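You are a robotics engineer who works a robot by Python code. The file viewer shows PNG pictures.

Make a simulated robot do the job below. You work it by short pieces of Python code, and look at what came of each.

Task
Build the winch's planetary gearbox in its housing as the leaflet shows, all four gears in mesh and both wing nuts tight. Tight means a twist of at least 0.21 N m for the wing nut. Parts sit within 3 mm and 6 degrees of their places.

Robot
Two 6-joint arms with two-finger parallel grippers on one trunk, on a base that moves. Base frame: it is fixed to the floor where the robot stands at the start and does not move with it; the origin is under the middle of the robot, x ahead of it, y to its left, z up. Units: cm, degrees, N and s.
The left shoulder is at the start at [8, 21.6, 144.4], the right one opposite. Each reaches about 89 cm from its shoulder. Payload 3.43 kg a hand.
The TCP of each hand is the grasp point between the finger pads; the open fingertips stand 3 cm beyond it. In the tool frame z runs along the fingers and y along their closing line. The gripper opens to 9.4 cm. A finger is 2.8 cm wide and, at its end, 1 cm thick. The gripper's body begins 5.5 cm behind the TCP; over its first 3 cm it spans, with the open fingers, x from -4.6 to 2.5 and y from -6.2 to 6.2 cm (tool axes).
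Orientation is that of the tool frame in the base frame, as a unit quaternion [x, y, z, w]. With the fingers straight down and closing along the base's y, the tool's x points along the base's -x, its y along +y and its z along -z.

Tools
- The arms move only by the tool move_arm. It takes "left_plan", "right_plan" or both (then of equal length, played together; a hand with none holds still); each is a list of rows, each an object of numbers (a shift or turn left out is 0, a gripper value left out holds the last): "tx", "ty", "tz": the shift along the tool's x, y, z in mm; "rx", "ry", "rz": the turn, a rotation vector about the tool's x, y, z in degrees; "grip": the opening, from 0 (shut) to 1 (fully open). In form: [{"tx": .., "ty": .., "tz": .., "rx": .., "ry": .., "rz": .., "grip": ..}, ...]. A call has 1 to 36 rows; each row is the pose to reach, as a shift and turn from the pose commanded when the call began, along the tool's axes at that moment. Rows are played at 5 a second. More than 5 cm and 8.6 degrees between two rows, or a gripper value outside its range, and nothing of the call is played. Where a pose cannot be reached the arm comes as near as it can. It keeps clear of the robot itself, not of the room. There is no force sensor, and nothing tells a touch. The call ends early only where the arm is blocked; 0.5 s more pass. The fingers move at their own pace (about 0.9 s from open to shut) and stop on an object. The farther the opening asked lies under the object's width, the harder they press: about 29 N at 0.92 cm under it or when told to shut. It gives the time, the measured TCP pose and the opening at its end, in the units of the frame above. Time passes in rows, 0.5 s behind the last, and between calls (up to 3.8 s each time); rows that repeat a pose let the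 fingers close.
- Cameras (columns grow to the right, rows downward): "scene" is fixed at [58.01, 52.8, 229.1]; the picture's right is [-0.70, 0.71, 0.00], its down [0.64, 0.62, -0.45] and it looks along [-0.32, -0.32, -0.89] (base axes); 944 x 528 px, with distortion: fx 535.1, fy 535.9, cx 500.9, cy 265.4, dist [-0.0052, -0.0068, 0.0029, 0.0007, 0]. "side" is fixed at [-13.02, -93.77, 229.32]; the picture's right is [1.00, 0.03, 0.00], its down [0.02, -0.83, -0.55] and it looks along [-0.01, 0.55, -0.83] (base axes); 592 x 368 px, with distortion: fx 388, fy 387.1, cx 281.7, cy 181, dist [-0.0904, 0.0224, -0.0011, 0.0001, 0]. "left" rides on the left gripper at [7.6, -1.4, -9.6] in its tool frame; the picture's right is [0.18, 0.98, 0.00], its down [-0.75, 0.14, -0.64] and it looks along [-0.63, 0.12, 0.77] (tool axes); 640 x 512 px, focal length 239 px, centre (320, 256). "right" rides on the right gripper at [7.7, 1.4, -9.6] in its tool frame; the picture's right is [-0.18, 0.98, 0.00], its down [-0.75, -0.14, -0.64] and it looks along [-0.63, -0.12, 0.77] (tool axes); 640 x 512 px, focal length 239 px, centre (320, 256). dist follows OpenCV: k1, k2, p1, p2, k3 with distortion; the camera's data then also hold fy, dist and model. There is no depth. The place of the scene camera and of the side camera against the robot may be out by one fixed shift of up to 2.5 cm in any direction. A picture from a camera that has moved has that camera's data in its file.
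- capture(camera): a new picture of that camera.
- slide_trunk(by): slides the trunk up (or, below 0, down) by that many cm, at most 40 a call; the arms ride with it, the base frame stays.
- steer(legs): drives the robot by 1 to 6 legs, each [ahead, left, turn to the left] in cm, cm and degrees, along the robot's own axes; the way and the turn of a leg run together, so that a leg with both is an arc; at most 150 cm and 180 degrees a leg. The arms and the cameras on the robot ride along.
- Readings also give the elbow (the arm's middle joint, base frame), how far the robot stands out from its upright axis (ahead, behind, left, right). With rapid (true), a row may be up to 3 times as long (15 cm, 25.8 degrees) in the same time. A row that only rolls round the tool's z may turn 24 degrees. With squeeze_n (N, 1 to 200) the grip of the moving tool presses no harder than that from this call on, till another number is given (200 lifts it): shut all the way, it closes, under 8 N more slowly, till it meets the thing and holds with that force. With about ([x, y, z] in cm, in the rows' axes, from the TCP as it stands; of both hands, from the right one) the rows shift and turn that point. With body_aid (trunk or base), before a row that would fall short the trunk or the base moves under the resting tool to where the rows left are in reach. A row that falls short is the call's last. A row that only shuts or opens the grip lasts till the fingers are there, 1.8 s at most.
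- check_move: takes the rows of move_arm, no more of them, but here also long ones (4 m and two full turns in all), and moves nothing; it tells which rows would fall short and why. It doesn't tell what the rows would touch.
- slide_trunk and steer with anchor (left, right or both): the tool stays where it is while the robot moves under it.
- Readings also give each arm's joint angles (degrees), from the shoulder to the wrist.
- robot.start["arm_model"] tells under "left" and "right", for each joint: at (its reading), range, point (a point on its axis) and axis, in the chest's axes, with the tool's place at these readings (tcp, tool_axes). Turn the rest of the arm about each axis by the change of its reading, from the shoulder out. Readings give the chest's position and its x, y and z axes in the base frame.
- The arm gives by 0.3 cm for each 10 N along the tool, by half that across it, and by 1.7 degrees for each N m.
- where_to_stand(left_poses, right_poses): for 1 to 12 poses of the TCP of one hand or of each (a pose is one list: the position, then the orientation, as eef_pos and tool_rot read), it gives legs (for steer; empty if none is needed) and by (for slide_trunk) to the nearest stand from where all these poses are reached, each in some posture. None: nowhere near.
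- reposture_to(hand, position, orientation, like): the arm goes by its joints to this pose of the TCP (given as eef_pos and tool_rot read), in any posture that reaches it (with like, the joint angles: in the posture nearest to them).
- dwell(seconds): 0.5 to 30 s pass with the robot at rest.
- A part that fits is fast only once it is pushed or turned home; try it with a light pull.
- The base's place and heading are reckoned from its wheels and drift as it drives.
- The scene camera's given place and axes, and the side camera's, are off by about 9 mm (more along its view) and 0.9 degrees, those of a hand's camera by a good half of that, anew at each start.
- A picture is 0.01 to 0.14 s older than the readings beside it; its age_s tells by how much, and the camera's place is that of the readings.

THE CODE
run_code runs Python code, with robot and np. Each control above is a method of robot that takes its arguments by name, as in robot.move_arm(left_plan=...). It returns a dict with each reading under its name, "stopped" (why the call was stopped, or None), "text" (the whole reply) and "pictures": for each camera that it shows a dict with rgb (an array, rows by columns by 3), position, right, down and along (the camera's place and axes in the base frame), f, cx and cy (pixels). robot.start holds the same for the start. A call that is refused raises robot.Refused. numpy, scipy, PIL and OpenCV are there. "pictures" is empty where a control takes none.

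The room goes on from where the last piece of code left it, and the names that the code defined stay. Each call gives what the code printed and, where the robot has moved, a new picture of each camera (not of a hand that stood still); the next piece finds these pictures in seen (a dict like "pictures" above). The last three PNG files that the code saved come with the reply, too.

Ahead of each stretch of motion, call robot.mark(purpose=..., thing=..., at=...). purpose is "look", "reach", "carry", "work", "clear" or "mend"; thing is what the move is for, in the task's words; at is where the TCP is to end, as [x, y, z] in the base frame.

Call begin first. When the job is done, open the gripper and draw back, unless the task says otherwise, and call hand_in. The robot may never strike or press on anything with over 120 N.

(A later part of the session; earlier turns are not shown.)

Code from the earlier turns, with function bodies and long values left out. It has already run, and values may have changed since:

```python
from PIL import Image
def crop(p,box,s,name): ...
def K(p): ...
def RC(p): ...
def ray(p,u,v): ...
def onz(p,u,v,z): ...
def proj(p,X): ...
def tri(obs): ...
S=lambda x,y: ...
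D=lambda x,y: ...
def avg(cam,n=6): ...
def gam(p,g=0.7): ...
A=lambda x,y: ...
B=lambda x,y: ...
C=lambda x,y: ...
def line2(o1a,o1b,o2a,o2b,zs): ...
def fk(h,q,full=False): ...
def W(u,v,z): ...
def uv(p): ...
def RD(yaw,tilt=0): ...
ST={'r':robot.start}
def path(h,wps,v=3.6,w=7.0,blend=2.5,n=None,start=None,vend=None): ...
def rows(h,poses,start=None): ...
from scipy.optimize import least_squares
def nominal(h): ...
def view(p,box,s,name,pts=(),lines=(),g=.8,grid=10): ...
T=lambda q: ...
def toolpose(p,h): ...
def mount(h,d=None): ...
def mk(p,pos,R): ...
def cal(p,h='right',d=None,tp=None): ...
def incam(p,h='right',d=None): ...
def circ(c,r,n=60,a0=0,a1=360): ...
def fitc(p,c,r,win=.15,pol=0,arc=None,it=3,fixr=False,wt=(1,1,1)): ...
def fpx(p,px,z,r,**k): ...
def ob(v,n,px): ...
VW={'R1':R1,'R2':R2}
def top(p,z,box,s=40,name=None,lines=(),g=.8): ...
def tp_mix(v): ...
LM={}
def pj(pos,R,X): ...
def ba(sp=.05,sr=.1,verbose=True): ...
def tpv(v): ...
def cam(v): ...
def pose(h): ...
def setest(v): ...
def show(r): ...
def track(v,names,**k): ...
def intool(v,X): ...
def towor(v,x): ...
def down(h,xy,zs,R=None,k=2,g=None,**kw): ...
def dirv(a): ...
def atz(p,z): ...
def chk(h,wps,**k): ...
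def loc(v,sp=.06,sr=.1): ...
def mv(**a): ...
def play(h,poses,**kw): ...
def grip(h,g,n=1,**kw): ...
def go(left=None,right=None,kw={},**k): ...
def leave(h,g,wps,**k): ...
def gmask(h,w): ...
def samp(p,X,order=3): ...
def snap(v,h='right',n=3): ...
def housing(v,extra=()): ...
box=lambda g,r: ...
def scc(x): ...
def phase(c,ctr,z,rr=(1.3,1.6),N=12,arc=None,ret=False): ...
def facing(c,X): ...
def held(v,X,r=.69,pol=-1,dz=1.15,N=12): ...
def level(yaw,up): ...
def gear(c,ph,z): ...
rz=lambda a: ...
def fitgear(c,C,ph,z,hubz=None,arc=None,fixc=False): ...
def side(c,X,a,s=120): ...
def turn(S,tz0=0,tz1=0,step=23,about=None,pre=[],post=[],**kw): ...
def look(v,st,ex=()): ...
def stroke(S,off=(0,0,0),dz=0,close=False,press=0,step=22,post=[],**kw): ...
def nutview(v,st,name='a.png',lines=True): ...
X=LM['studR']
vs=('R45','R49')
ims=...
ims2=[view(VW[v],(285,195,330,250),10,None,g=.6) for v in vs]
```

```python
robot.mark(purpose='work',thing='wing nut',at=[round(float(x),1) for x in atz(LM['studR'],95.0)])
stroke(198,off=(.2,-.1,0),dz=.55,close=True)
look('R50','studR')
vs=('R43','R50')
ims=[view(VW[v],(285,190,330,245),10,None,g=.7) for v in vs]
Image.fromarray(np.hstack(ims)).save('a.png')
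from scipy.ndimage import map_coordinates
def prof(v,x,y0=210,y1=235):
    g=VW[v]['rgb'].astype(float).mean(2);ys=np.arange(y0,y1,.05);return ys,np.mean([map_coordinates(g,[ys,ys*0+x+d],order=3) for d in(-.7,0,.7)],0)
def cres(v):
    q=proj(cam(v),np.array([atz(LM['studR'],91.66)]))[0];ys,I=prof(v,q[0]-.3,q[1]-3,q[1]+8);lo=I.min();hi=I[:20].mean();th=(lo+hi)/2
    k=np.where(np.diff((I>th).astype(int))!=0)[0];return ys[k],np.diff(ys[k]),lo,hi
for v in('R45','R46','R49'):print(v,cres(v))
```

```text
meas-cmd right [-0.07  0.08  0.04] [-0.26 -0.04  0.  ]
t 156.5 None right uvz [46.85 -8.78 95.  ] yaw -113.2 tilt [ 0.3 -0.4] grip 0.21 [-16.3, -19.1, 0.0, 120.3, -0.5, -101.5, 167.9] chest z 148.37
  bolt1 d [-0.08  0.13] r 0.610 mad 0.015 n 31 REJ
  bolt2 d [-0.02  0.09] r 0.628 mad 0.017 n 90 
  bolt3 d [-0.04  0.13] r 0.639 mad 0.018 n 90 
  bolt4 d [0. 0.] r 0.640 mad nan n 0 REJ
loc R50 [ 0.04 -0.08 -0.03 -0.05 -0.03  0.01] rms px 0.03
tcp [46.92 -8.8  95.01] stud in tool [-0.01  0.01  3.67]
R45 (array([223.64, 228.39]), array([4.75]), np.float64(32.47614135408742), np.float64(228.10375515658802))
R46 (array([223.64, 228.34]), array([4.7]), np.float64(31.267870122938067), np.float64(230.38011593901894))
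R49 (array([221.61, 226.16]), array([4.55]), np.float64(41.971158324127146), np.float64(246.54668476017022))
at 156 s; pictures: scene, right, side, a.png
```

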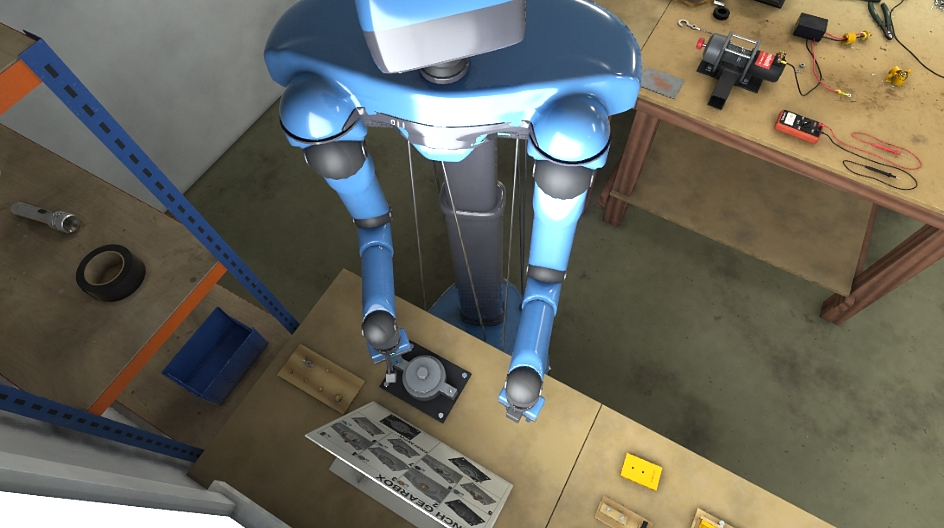

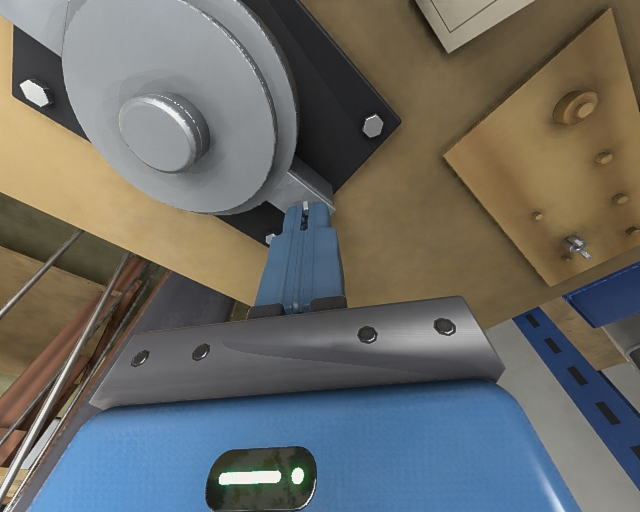

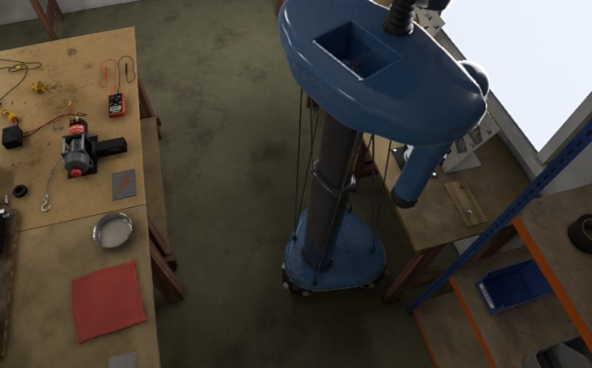

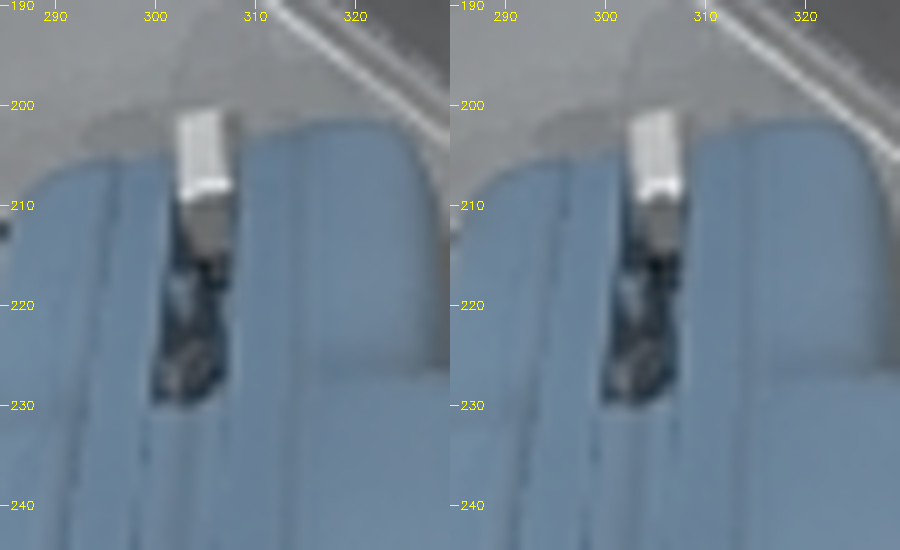

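```python
turn(-336,pre=[{'grip':.39}])
look('R51','studR')
vs=('R44','R51')
ims=[view(VW[v],(280,180,335,250),10,None,g=.7) for v in vs]
Image.fromarray(np.hstack(ims)).save('a.png')
for v in vs:
    c=cam(v)
    for z in (91.5,91.7):
        f=fitc(c,atz(X,z),.34,win=.1,pol=-1);print(v,uv(f['c']),f['r'],f['mad'],f['px'])
```

```text
meas-cmd right [-0.05  0.01 -0.14] [ 0.31  0.04 -0.13]
t 160.9 None right uvz [46.87 -8.85 94.82] yaw -137.3 tilt [0.2 0.2] grip 3.6 [-15.9, -19.5, 0.0, 120.4, -0.1, -100.8, -168.6] chest z 148.41
  bolt1 d [-0.    0.07] r 0.634 mad 0.022 n 80 
  bolt2 d [-0.01  0.06] r 0.620 mad 0.012 n 90 
  bolt3 d [-0.    0.09] r 0.630 mad 0.020 n 90 
  bolt4 d [-0.06  0.02] r 0.570 mad 0.012 n 23 REJ
loc R51 [ 0.03 -0.05 -0.   -0.04 -0.01  0.06] rms px 0.06
tcp [46.89 -8.87 94.88] stud in tool [ 0.04 -0.    3.53]
R44 [46.83 -8.86 91.5 ] 0.34508237107699374 0.007708232618220012 [308.89 219.68]
R44 [46.94 -8.83 91.7 ] 0.3398608789562519 0.007619712337833984 [308.89 219.68]
R51 [46.92 -8.84 91.5 ] 0.3488191369191396 0.006348790563506568 [310.11 220.94]
R51 [47.04 -8.82 91.7 ] 0.3434301573932607 0.00613649733293109 [310.11 220.94]
at 161 s; pictures: scene, right, side, a.png
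```

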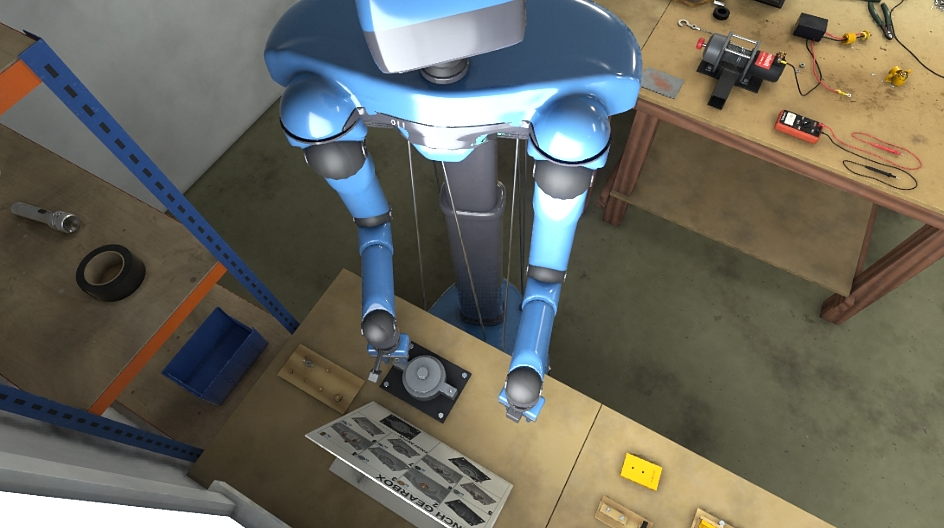

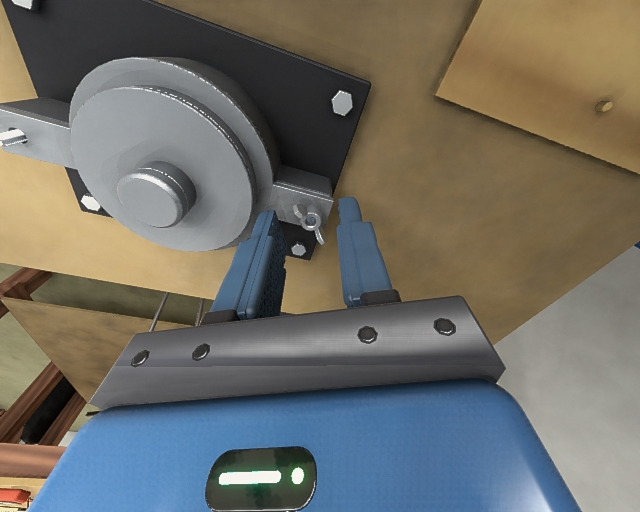

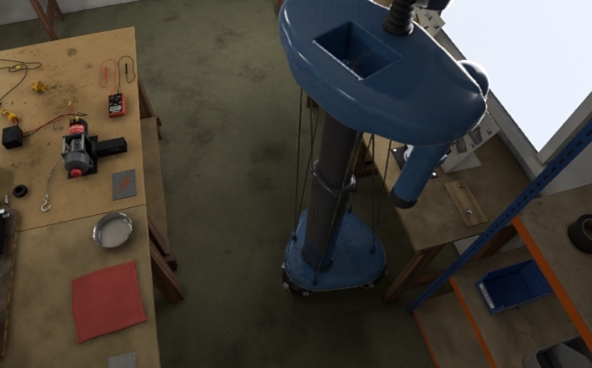

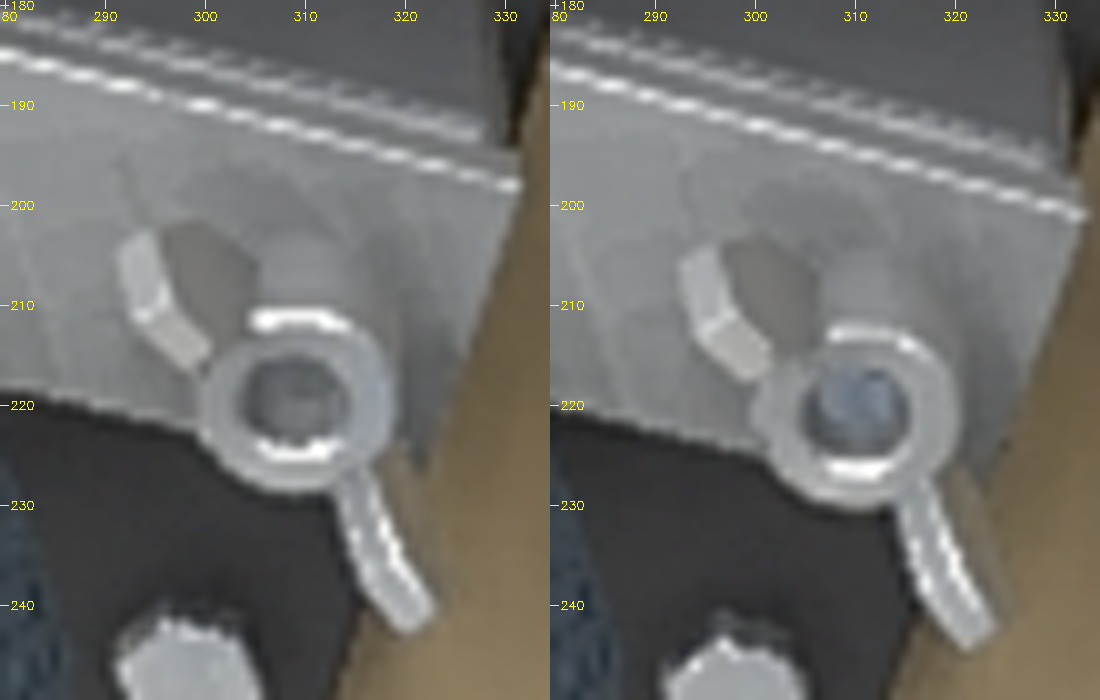

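```python
robot.mark(purpose='work',thing='wing nut',at=[round(float(x),1) for x in atz(LM['studR'],94.85)])
stroke(116,off=(.3,0,-.6),dz=.35,close=True)
w0=ST['r']['right_grip_width'];print('w0',w0)
if w0<.5:
    for i in range(4):
        stroke(55,dz=.15)
        w=ST['r']['right_grip_width']
        if w>w0+.15: break
look('R52','studR');nutview('R52','studR')
```

```text
meas-cmd right [-0.12  0.13 -0.03] [-0.04  0.19  0.25]
t 164.4 None right uvz [46.82 -8.72 94.95] yaw 107.1 tilt [ 0.  -0.2] grip 0.22 [-15.9, -19.2, 0.0, 120.3, -0.1, -101.2, -52.8] chest z 148.41
w0 0.22
   meas-cmd right [-0.09  0.11 -0.04] [0.02 0.16 0.01]
t 165.6 None right uvz [46.85 -8.74 94.93] yaw 51.8 tilt [ 0.1 -0.1] grip 0.22 [-15.8, -19.1, 0.0, 120.2, -0.1, -101.2, 2.2] chest z 148.41
   meas-cmd right [-0.11  0.08 -0.03] [0.34 0.09 0.3 ]
t 167.3 None right uvz [46.83 -8.76 94.92] yaw -2.9 tilt [0.1 0.2] grip 0.22 [-15.9, -19.5, 0.0, 120.5, -0.1, -100.8, 57.2] chest z 148.3
   meas-cmd right [-0.11  0.09 -0.03] [-0.19  0.13  0.11]
t 169.1 None right uvz [46.83 -8.76 94.91] yaw -58.1 tilt [ 0.1 -0.3] grip 0.22 [-15.9, -19.1, 0.0, 120.2, -0.2, -101.3, 112.4] chest z 148.3
   meas-cmd right [-0.13  0.1  -0.02] [-0.26 -0.04  0.  ]
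t 170.4 None right uvz [46.81 -8.75 94.9 ] yaw -113.2 tilt [ 0.3 -0.4] grip 0.22 [-16.3, -19.1, 0.0, 120.2, -0.4, -101.3, 167.8] chest z 148.39
  bolt1 d [-0.12 -0.02] r 0.654 mad 0.019 n 30 REJ
  bolt2 d [-0.07  0.02] r 0.627 mad 0.014 n 90 
  bolt3 d [-0.08  0.02] r 0.633 mad 0.017 n 90 
  bolt4 d [0. 0.] r 0.640 mad nan n 0 REJ
loc R52 [ 0.07  0.01 -0.01 -0.   -0.03 -0.01] rms px 0.03
tcp [46.92 -8.8  94.91] stud in tool [-0.01  0.02  3.57]
at 170 s; pictures: scene, right, side, a.png
```

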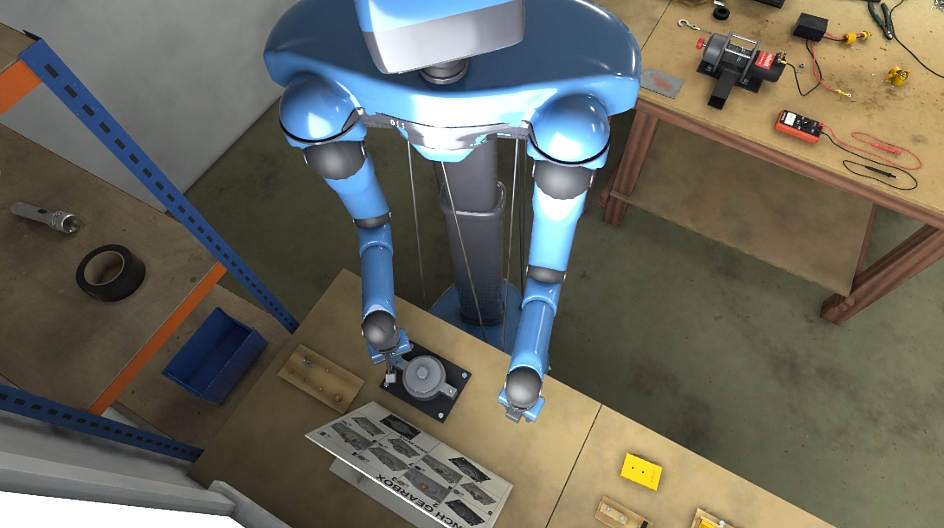

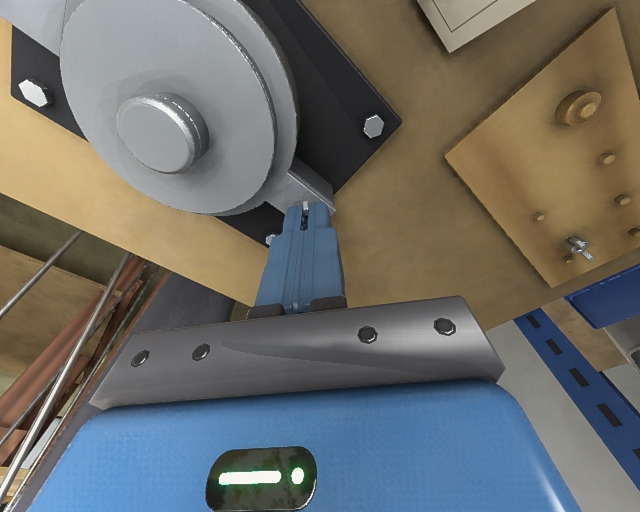

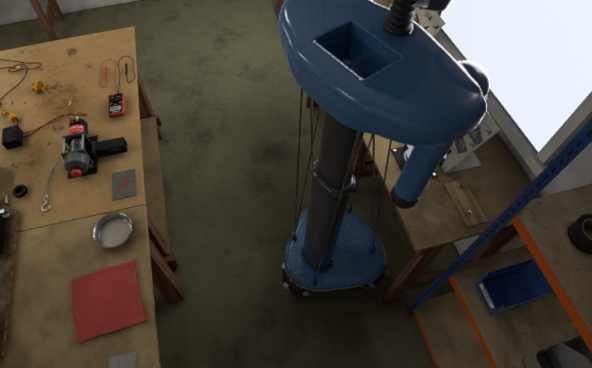

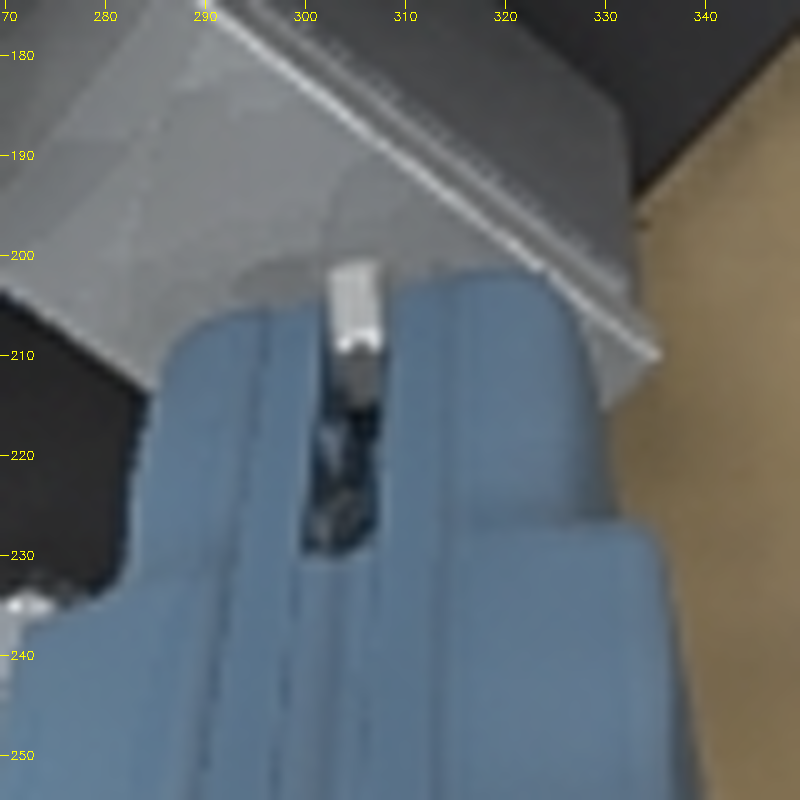

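```python
for v in('R43','R47','R50','R52'):
    t,R=tpv(v);print(v,uv(t),np.degrees((R*tpv('R50')[1].inv()).as_rotvec()))
turn(-180,pre=[{'grip':.39}])
look('R53','studR')
vs=('R49','R53')
ims=[view(VW[v],(285,190,330,250),10,None,g=.7,lines=[proj(cam(v),circ(atz(X,z),r)) for z,r in ((90.27,.62),)]) for v in vs]
Image.fromarray(np.hstack(ims)).save('a.png')
for v in vs:print(v,cres(v))
```

```text
R43 [46.88 -8.86 95.1 ] [ 0.29  0.07 -0.73]
R47 [46.93 -8.82 94.78] [ 0.18  0.04 -0.06]
R50 [46.92 -8.8  95.01] [0. 0. 0.]
R52 [46.92 -8.8  94.91] [0.02 0.03 0.  ]
   meas-cmd right [-0.08  0.13  0.07] [ 0.15 -0.04  0.16]
t 173.9 None right uvz [46.86 -8.72 94.99] yaw 67.0 tilt [0.3 0. ] grip 3.65 [-15.9, -19.3, 0.0, 120.4, -0.2, -101.0, -12.8] chest z 148.4
  bolt1 d [-0.08  0.06] r 0.622 mad 0.017 n 90 
  bolt2 d [0. 0.] r 0.640 mad nan n 0 REJ
  bolt3 d [-0.08  0.14] r 0.649 mad 0.017 n 88 
  bolt4 d [0. 0.] r 0.640 mad nan n 0 REJ
loc R53 [ 0.09 -0.02 -0.05 -0.04 -0.05 -0.01] rms px 0.05
tcp [46.96 -8.85 95.01] stud in tool [0.03 0.04 3.66]
R49 (array([221.61, 226.16]), array([4.55]), np.float64(41.971158324127146), np.float64(246.54668476017022))
R53 (array([221.59, 224.99, 228.54]), array([3.4 , 3.55]), np.float64(51.42558216652238), np.float64(233.895428018108))
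at 174 s; pictures: scene, right, side, a.png
```

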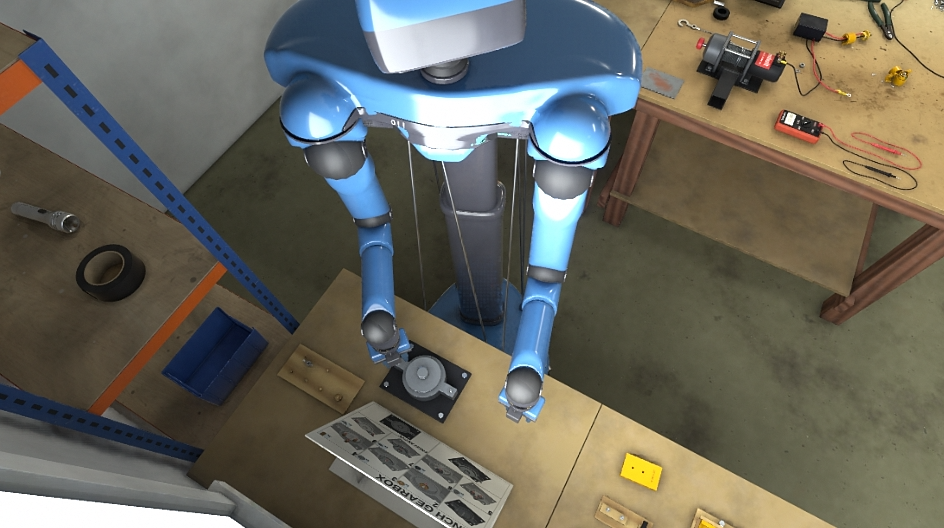

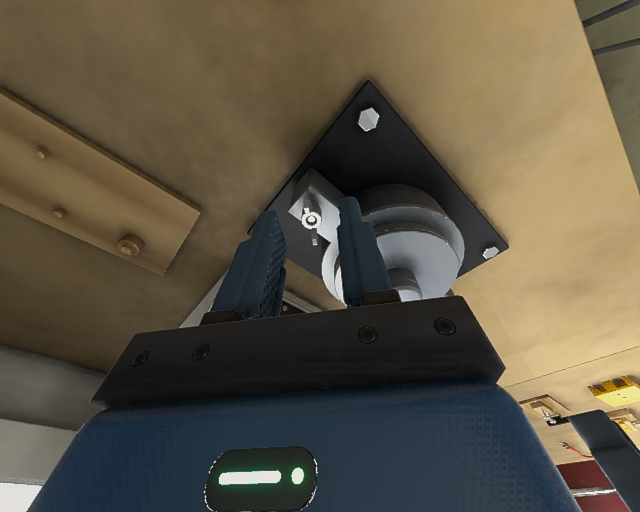

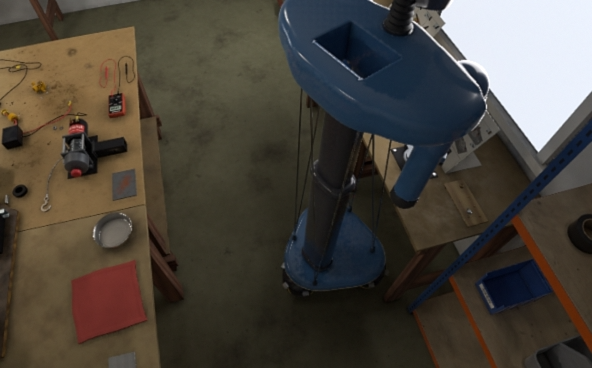

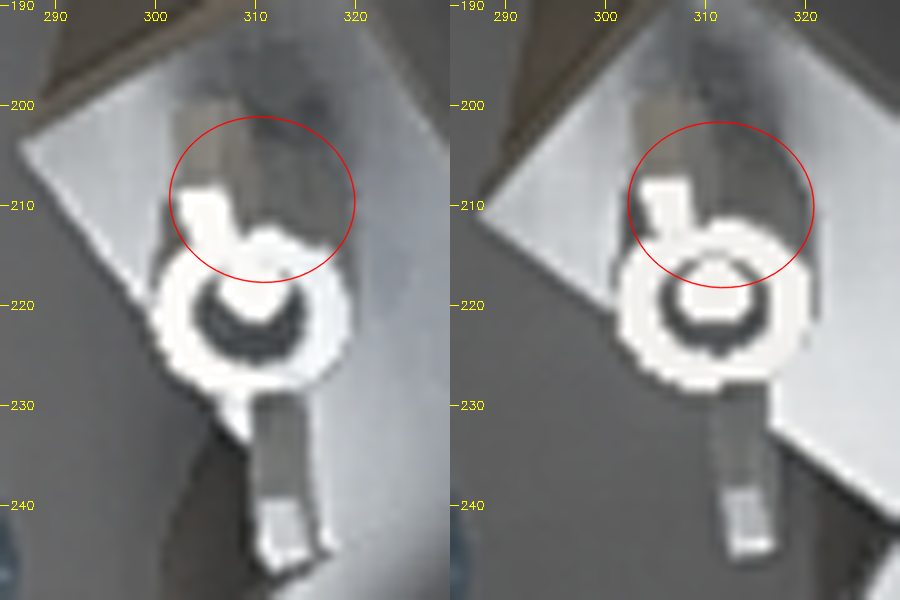

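```python
robot.mark(purpose='work',thing='wing nut',at=[round(float(x),1) for x in atz(LM['studR'],94.85)])
stroke(60,off=(.2,.2,1.3),dz=.15,close=True)
for i in range(2):
    if ST['r']['right_grip_width']>.36: break
    stroke(60,dz=.15)
look('R54','studR');nutview('R54','studR')
```

```text
meas-cmd right [0.04 0.05 0.  ] [-0.33  0.07  0.16]
t 176.8 None right uvz [46.96 -8.8  94.78] yaw 7.0 tilt [ 0.1 -0.5] grip 0.21 [-16.2, -19.0, 0.0, 120.0, -0.4, -101.3, 47.7] chest z 148.29
   meas-cmd right [ 0.05  0.05 -0.  ] [-0.29  0.16 -0.17]
t 178.0 None right uvz [46.97 -8.8  94.76] yaw -53.3 tilt [ 0.1 -0.4] grip 0.21 [-16.1, -19.1, 0.0, 120.1, -0.2, -101.1, 107.8] chest z 148.29
   meas-cmd right [ 0.06  0.05 -0.01] [-0.17  0.02 -0.25]
t 179.2 None right uvz [46.97 -8.81 94.74] yaw -113.4 tilt [ 0.2 -0.3] grip 0.21 [-16.2, -19.1, 0.0, 120.1, -0.4, -101.1, 167.8] chest z 148.28
  bolt1 d [0.15 0.11] r 0.606 mad 0.020 n 32 REJ
  bolt2 d [0.11 0.02] r 0.625 mad 0.017 n 90 
  bolt3 d [ 0.25 -0.01] r 0.632 mad 0.018 n 90 
  bolt4 d [0. 0.] r 0.640 mad nan n 0 REJ
loc R54 [-0.1  -0.06  0.07  0.03  0.07  0.2 ] rms px 0.10
tcp [46.95 -8.8  94.82] stud in tool [-0.04  0.01  3.48]
at 179 s; pictures: scene, right, side, a.png
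```

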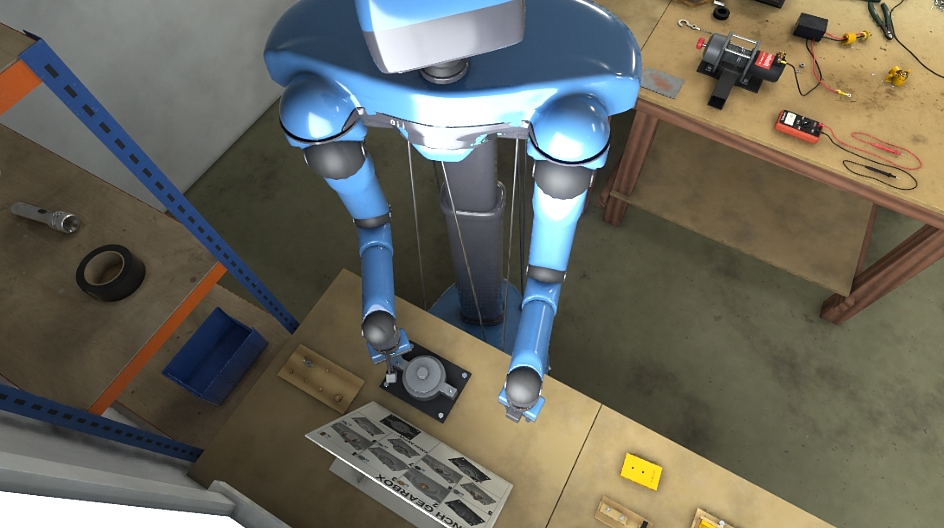

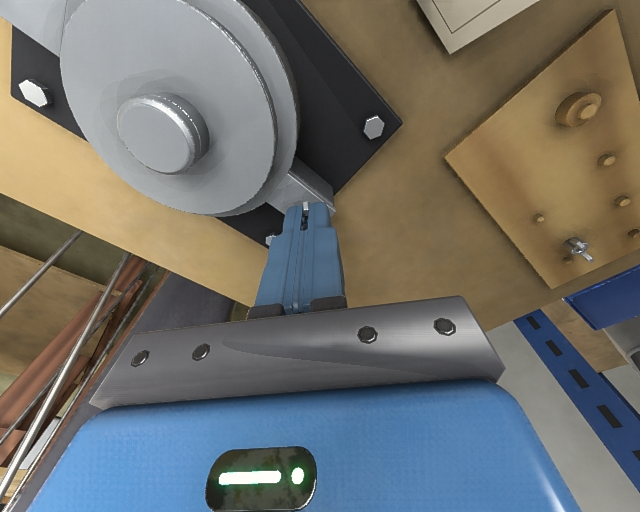

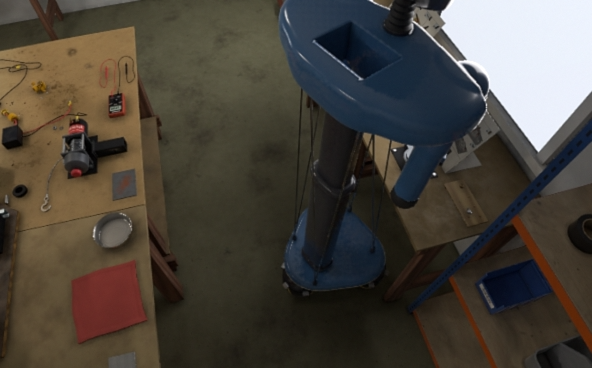

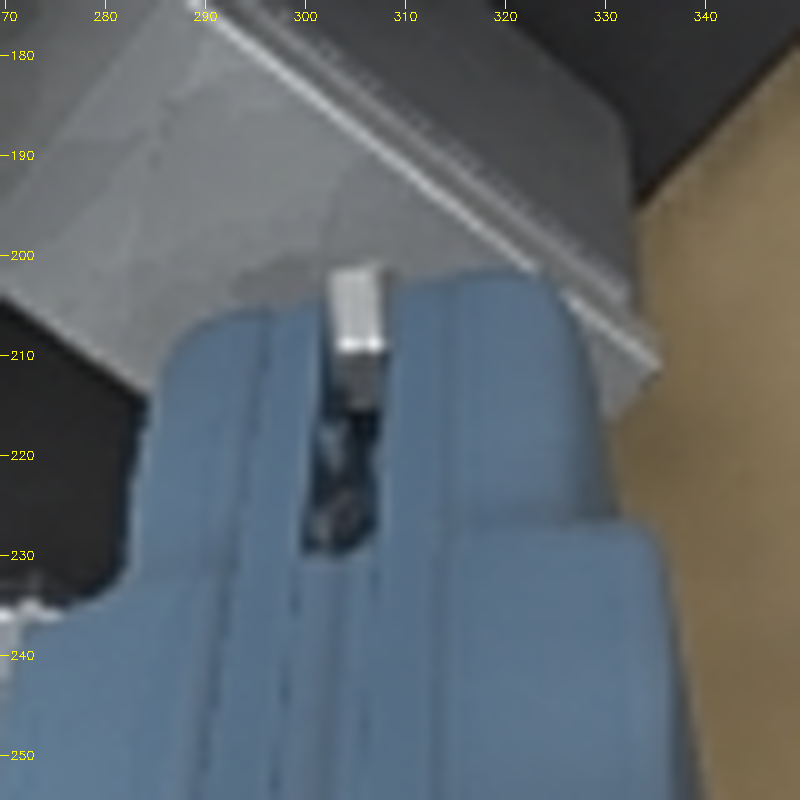

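```python
for v in('R50','R52','R54'):
    t,R=tpv(v);print(v,uv(t),np.degrees((R*tpv('R50')[1].inv()).as_rotvec()))
def enh(v,box,s,lo,hi,lines=()):
    p=dict(VW[v]);g=p['rgb'].astype(float);p['rgb']=np.clip((g-lo)/(hi-lo),0,1)*255
    p['rgb']=p['rgb'].astype(VW[v]['rgb'].dtype);return view(p,box,s,None,g=1,lines=lines)
box=(295,192,327,224)
A=[enh('R44',box,14,70,160),enh('R51',box,14,70,160),enh('R53',box,14,20,130)]
B=[enh(v,box,14,lo,hi,lines=[proj(cam(v),circ(atz(X,z),r)) for z,r in ((90.27,.62),(90.55,.62))]) for v,lo,hi in(('R44',70,160),('R51',70,160),('R53',20,130))]
Image.fromarray(np.vstack([np.hstack(A),np.hstack(B)])).save('a.png')
# nut B on the tray in the views so far
T=[]
for v in('R46','R54','R39'):
    c=cam(v);q=proj(c,np.array([LM['nutB']]))[0];print(v,q)
    x,y=int(q[0]),int(q[1])
    if 25<x<615 and 25<y<487: T.append(view(VW[v],(x-25,y-25,x+25,y+25),10,None,lines=[proj(c,circ(atz(LM['nutB'],z),.62)) for z in(86.37,87.53)]))
Image.fromarray(np.hstack(T)).save('b.png')
```

```text
R50 [46.92 -8.8  95.01] [0. 0. 0.]
R52 [46.92 -8.8  94.91] [0.02 0.03 0.  ]
R54 [46.95 -8.8  94.82] [0.19 0.16 0.07]
R46 [ 44.95 248.63]
R54 [579.7  248.66]
R39 [286.13 122.71]
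at 179 s; pictures: a.png, b.png
```

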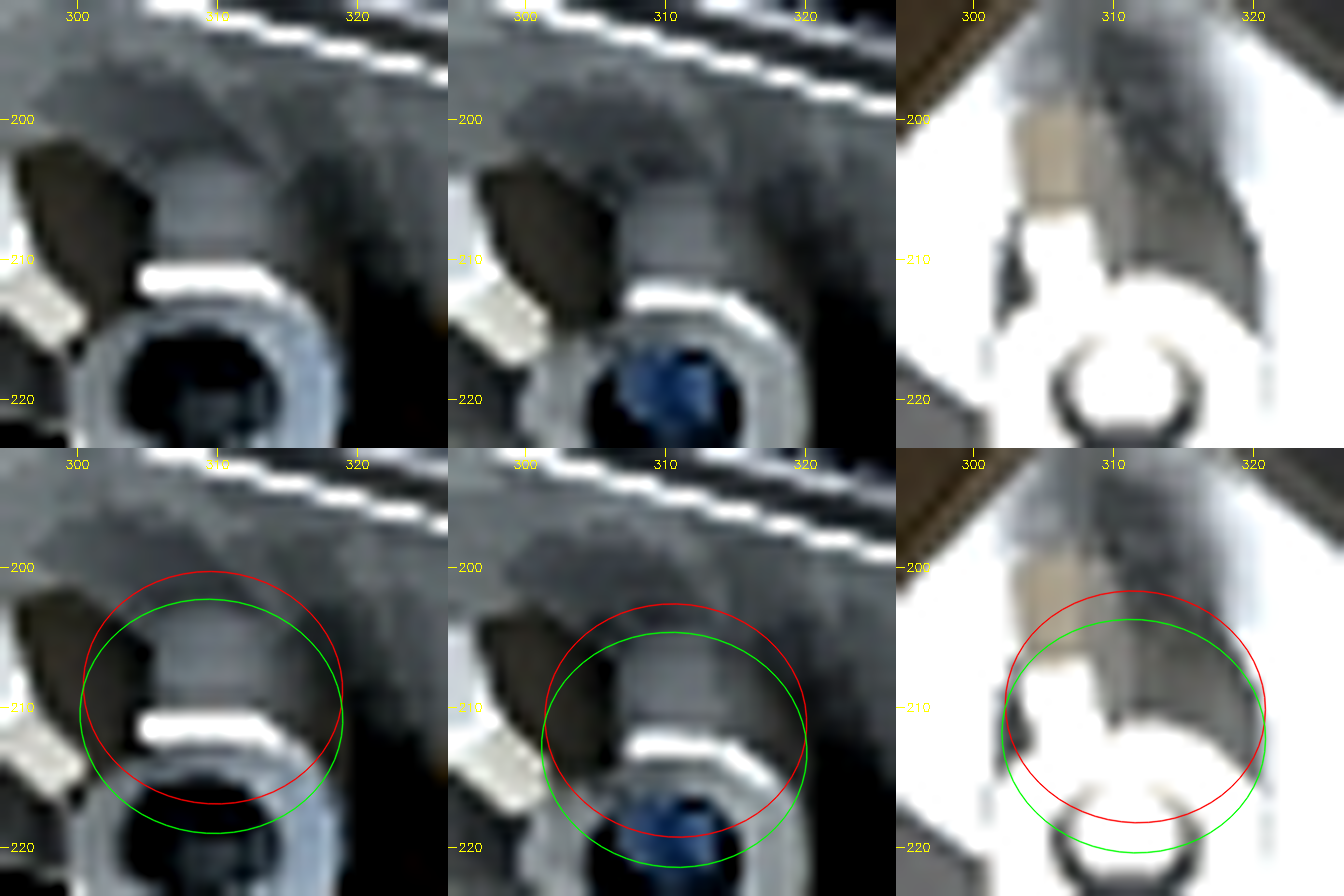

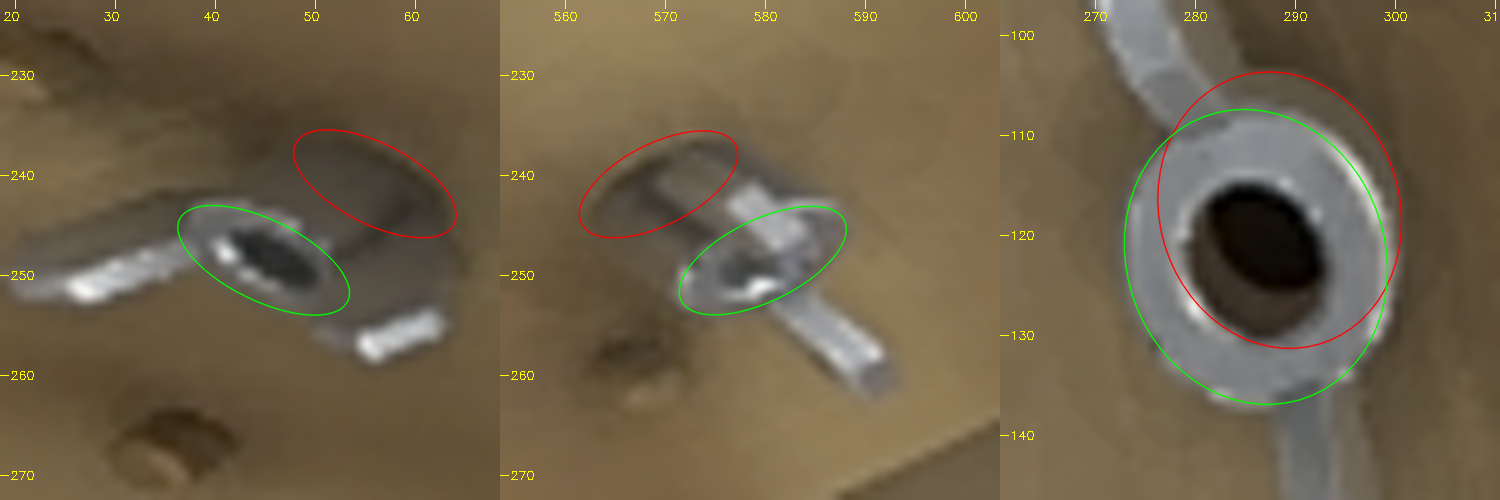

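```python
turn(-336,pre=[{'grip':.39}])
look('R55','studR')
vs=('R44','R51','R55')
box=(295,192,327,232)
A=[enh(v,box,13,50,200) for v in vs]
B=[enh(v,box,13,70,160,lines=[proj(cam(v),circ(atz(X,z),r)) for z,r in ((90.27,.62),(90.55,.62))]) for v in vs]
Image.fromarray(np.vstack([np.hstack(A),np.hstack(B)])).save('a.png')
for v in vs:
    c=cam(v)
    for z in (91.3,91.5):
        f=fitc(c,atz(X,z),.34,win=.1,pol=-1);print(v,uv(f['c']),f['r'],f['mad'],f['px'])
```

```text
meas-cmd right [ 0.04  0.1  -0.09] [-0.05  0.02  0.08]
t 183.4 None right uvz [46.96 -8.75 94.66] yaw -137.1 tilt [ 0.2 -0.2] grip 3.62 [-15.9, -19.2, 0.0, 120.0, -0.2, -100.8, -168.8] chest z 148.36
  bolt1 d [0.11 0.08] r 0.634 mad 0.021 n 83 
  bolt2 d [0.07 0.09] r 0.621 mad 0.019 n 90 
  bolt3 d [0.09 0.03] r 0.633 mad 0.027 n 90 
  bolt4 d [0.05 0.01] r 0.636 mad 0.013 n 19 REJ
loc R55 [-0.04 -0.09  0.05 -0.02  0.02 -0.03] rms px 0.05
tcp [46.95 -8.81 94.73] stud in tool [-0.03  0.02  3.39]
R44 [46.93 -8.89 91.3 ] 0.37259904461225196 0.012634985692130007 [309.86 216.85]
R44 [46.83 -8.86 91.5 ] 0.34508237107699374 0.007708232618220012 [308.89 219.68]
R51 [46.8  -8.87 91.3 ] 0.35421207732102156 0.006425768841637036 [310.11 220.94]
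R51 [46.92 -8.84 91.5 ] 0.3488191369191396 0.006348790563506568 [310.11 220.94]
R55 [46.89 -8.85 91.3 ] 0.35230869043303753 0.008753034511382735 [310.68 221.9 ]
R55 [47.   -8.82 91.5 ] 0.346801420965371 0.008684338080539034 [310.68 221.9 ]
at 183 s; pictures: scene, right, side, a.png
```

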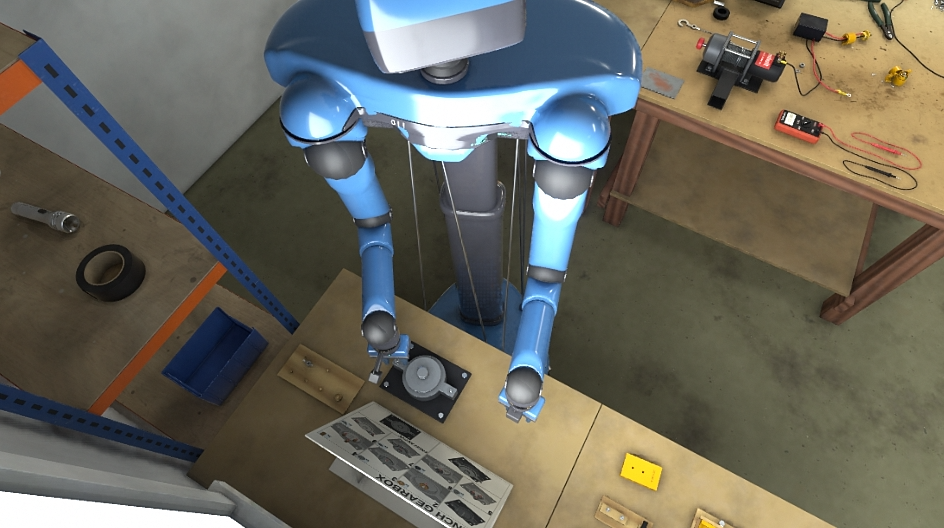

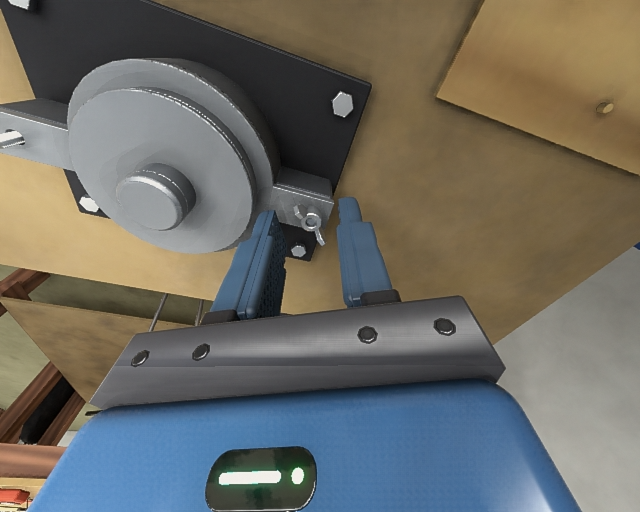

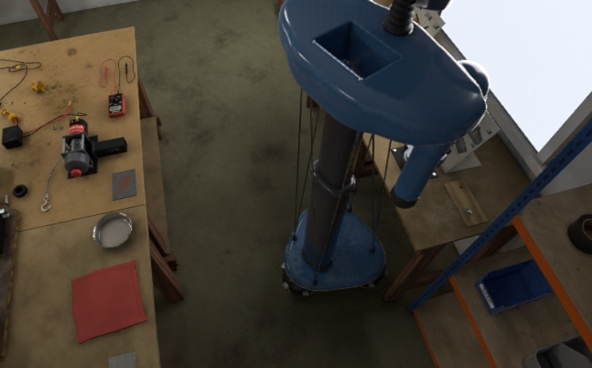

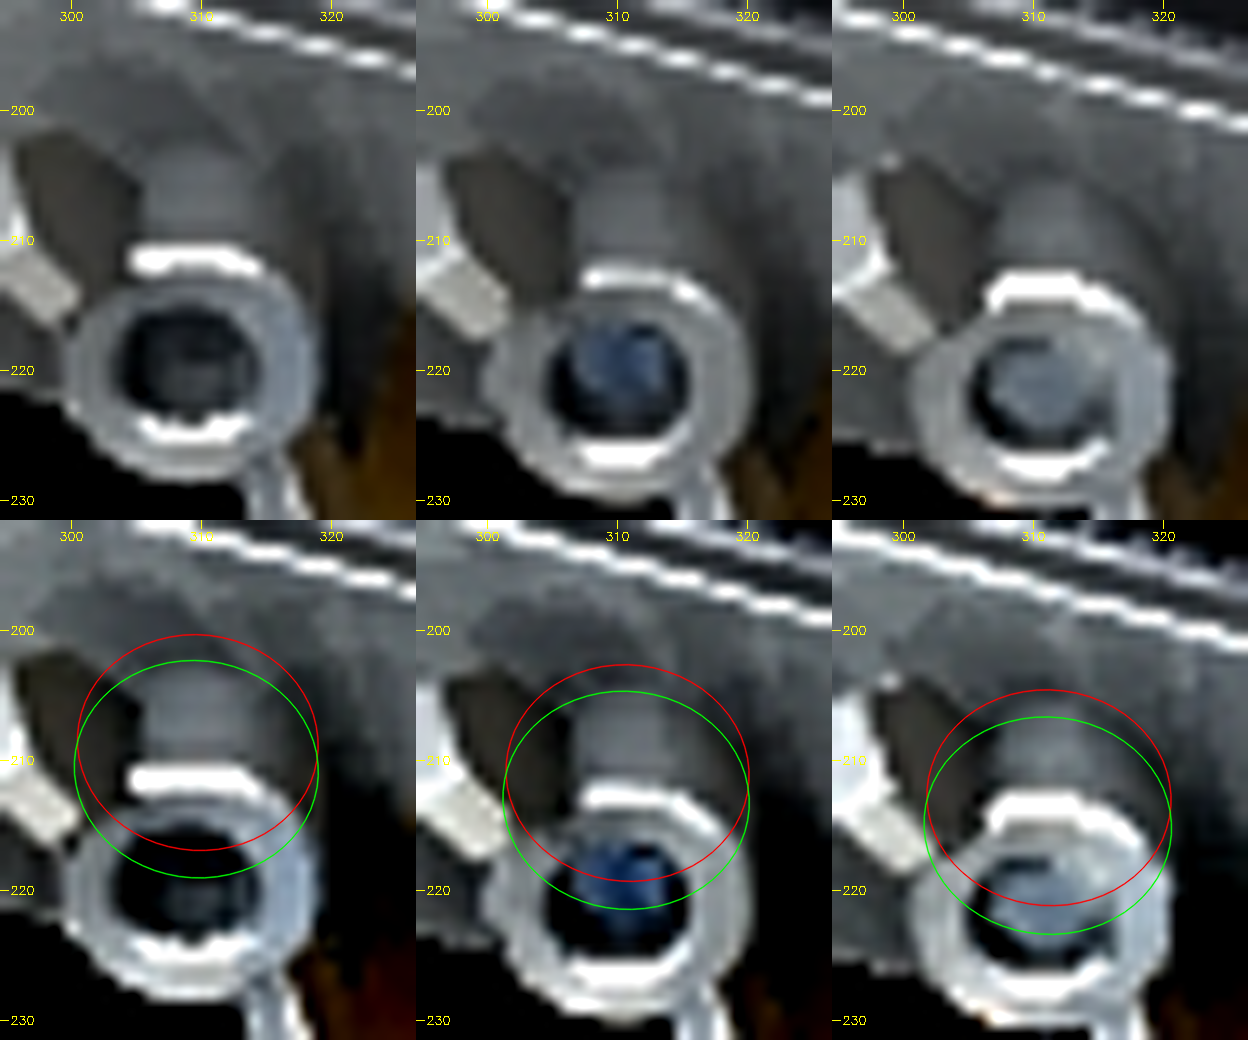

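```python
robot.mark(purpose='work',thing='wing nut',at=[round(float(x),1) for x in atz(LM['studR'],94.8)])
tot=36
stroke(36,off=(-.2,.1,-.6),dz=.15,close=True)
for i in range(5):
    if ST['r']['right_grip_width']>.36: break
    stroke(60,dz=.15);tot+=60
print(tot)
look('R56','studR');nutview('R56','studR')
```

```text
meas-cmd right [0.1  0.05 0.03] [-0.    0.32 -0.07]
t 185.9 None right uvz [47.   -8.82 94.82] yaw -173.2 tilt [-0.1 -0.1] grip 0.23 [-15.8, -19.1, 0.0, 120.1, -0.1, -101.1, -132.6] chest z 148.36
   meas-cmd right [0.09 0.05 0.02] [0.02 0.01 0.19]
t 187.1 None right uvz [46.99 -8.82 94.8 ] yaw 127.0 tilt [ 0.2 -0.1] grip 0.23 [-15.9, -19.4, 0.0, 120.2, -0.2, -100.7, -72.6] chest z 148.36
   meas-cmd right [0.09 0.06 0.03] [-0.01 -0.01  0.07]
t 188.3 None right uvz [46.99 -8.81 94.79] yaw 66.9 tilt [ 0.2 -0.1] grip 0.23 [-16.0, -19.4, 0.0, 120.2, -0.3, -100.8, -12.5] chest z 148.25
   meas-cmd right [0.1  0.05 0.02] [-0.1   0.09  0.04]
t 189.4 None right uvz [47.   -8.82 94.77] yaw 6.9 tilt [ 0.1 -0.2] grip 0.23 [-15.9, -19.2, 0.0, 120.0, -0.2, -100.9, 47.4] chest z 148.33
   meas-cmd right [-0.01  0.06 -0.04] [ 0.07  0.11 -0.07]
t 190.5 None right uvz [46.89 -8.81 94.69] yaw -53.2 tilt [ 0.1 -0.1] grip 0.23 [-15.8, -19.3, 0.0, 120.0, -0.2, -100.8, 107.4] chest z 148.33
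   meas-cmd right [-0.01  0.06 -0.04] [-0.1   0.34  0.  ]
t 191.8 None right uvz [46.89 -8.81 94.68] yaw -113.2 tilt [-0.1 -0.2] grip 0.23 [-15.8, -19.2, 0.0, 119.9, -0.1, -100.9, 167.3] chest z 148.33
336
  bolt1 d [ 0.6  -1.04] r 1.893 mad 0.011 n 16 REJ
  bolt2 d [-0.    0.09] r 0.626 mad 0.015 n 90 
  bolt3 d [-0.03  0.07] r 0.635 mad 0.020 n 90 
  bolt4 d [0. 0.] r 0.640 mad nan n 0 REJ
loc R56 [ 0.02 -0.06  0.01 -0.03 -0.02 -0.05] rms px 0.05
tcp [46.95 -8.81 94.76] stud in tool [-0.03  0.01  3.41]
at 192 s; pictures: scene, right, side, a.png
```

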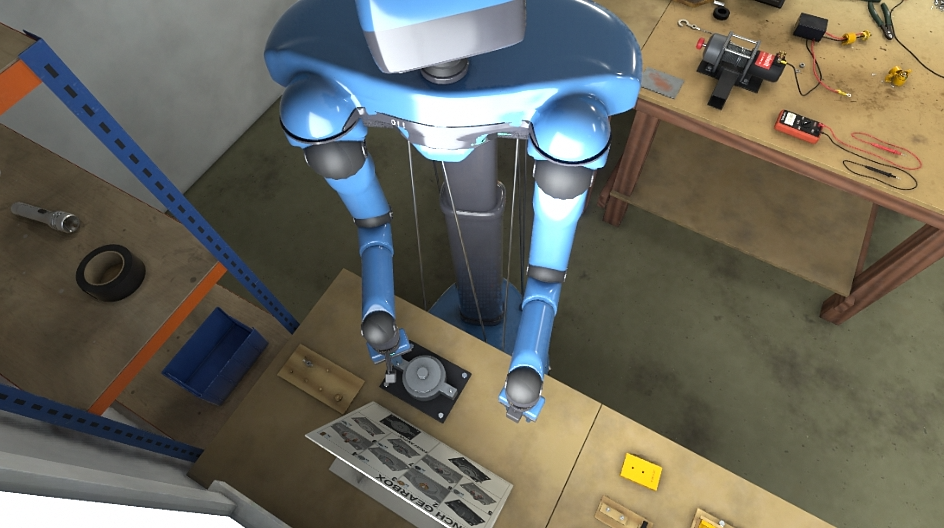

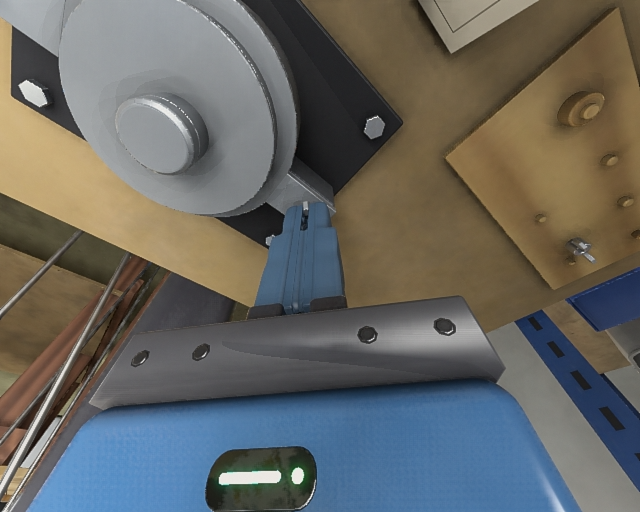

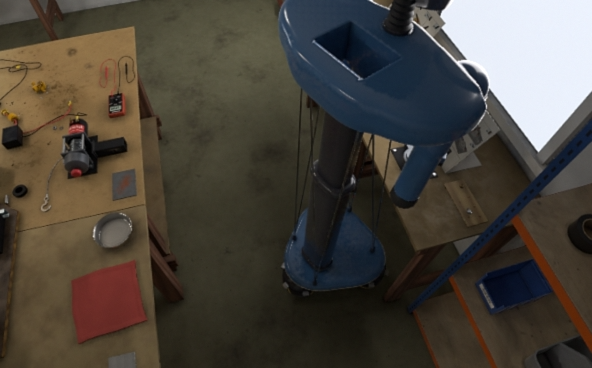

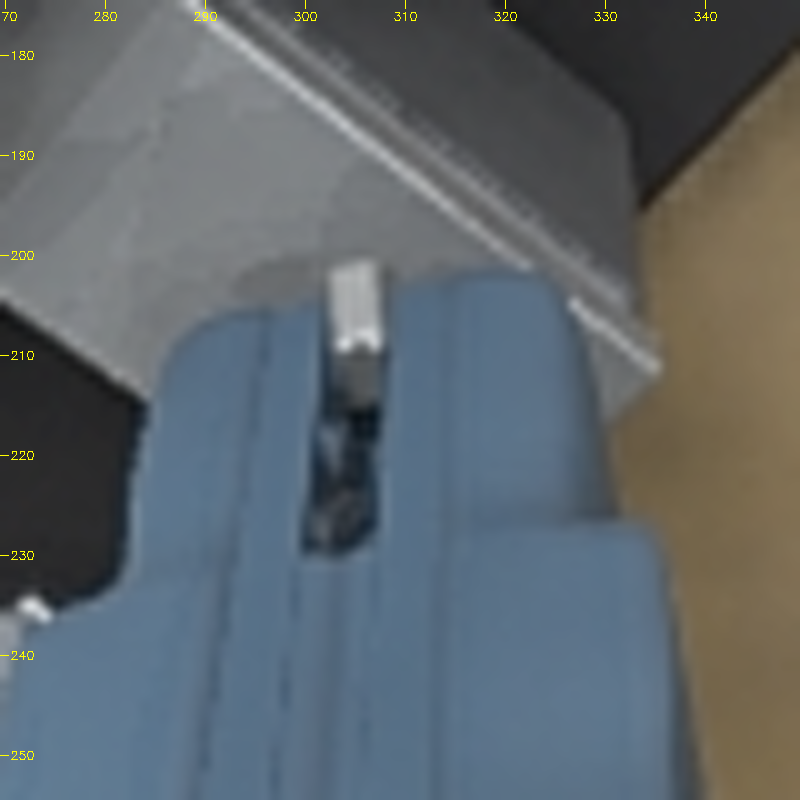

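```python
def shift(va,vb,box,mask=None):
    x0,y0,x1,y1=box;A=VW[va]['rgb'].astype(float).mean(2);B=VW[vb]['rgb'].astype(float).mean(2)
    from scipy.ndimage import gaussian_filter
    A=gaussian_filter(A,.7);B=gaussian_filter(B,.7)
    yy,xx=np.mgrid[y0:y1,x0:x1].astype(float);a=A[y0:y1,x0:x1].ravel()
    def f(p):
        b=map_coordinates(B,[yy.ravel()+p[1],xx.ravel()+p[0]],order=3);return p[2]*b+p[3]-a
    return least_squares(f,[0,0,1,0],loss='soft_l1',f_scale=3).x[:2]
for v,n in(('R43',0),('R50',535),('R52',895),('R54',1075),('R56',1435)):
    t,R=tpv(v);w=shift('R52',v,(302,198,309,214));e=shift('R52',v,(328,200,340,216));e2=shift('R52',v,(270,160,300,182))
    print(v,n,uv(t),np.degrees((R*tpv('R50')[1].inv()).as_rotvec()),'wing',w,'corner',e,e2,'rel',w[1]-e[1],w[1]-e2[1])
```

```text
R43 0 [46.88 -8.86 95.1 ] [ 0.29  0.07 -0.73] wing [-0.52 -0.14] corner [-0.25 -2.12] [-0.26 -1.92] rel 1.986811580367867 1.7839221545521122
R50 535 [46.92 -8.8  95.01] [0. 0. 0.] wing [ 0.06 -0.09] corner [-0.26 -0.76] [ 0.29 -0.57] rel 0.6684391788435782 0.4816081363274919
R52 895 [46.92 -8.8  94.91] [0.02 0.03 0.  ] wing [0. 0.] corner [0. 0.] [0. 0.] rel 0.0 0.0
R54 1075 [46.95 -8.8  94.82] [0.19 0.16 0.07] wing [0.13 0.43] corner [0.12 0.74] [0.29 0.82] rel -0.31404435469143527 -0.3924106042051025
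R56 1435 [46.95 -8.81 94.76] [0.25 0.38 0.02] wing [0.04 0.04] corner [0.29 1.14] [-0.04  0.97] rel -1.100972791234736 -0.927590802680685
at 192 s; pictures: none, as the robot has not moved
```

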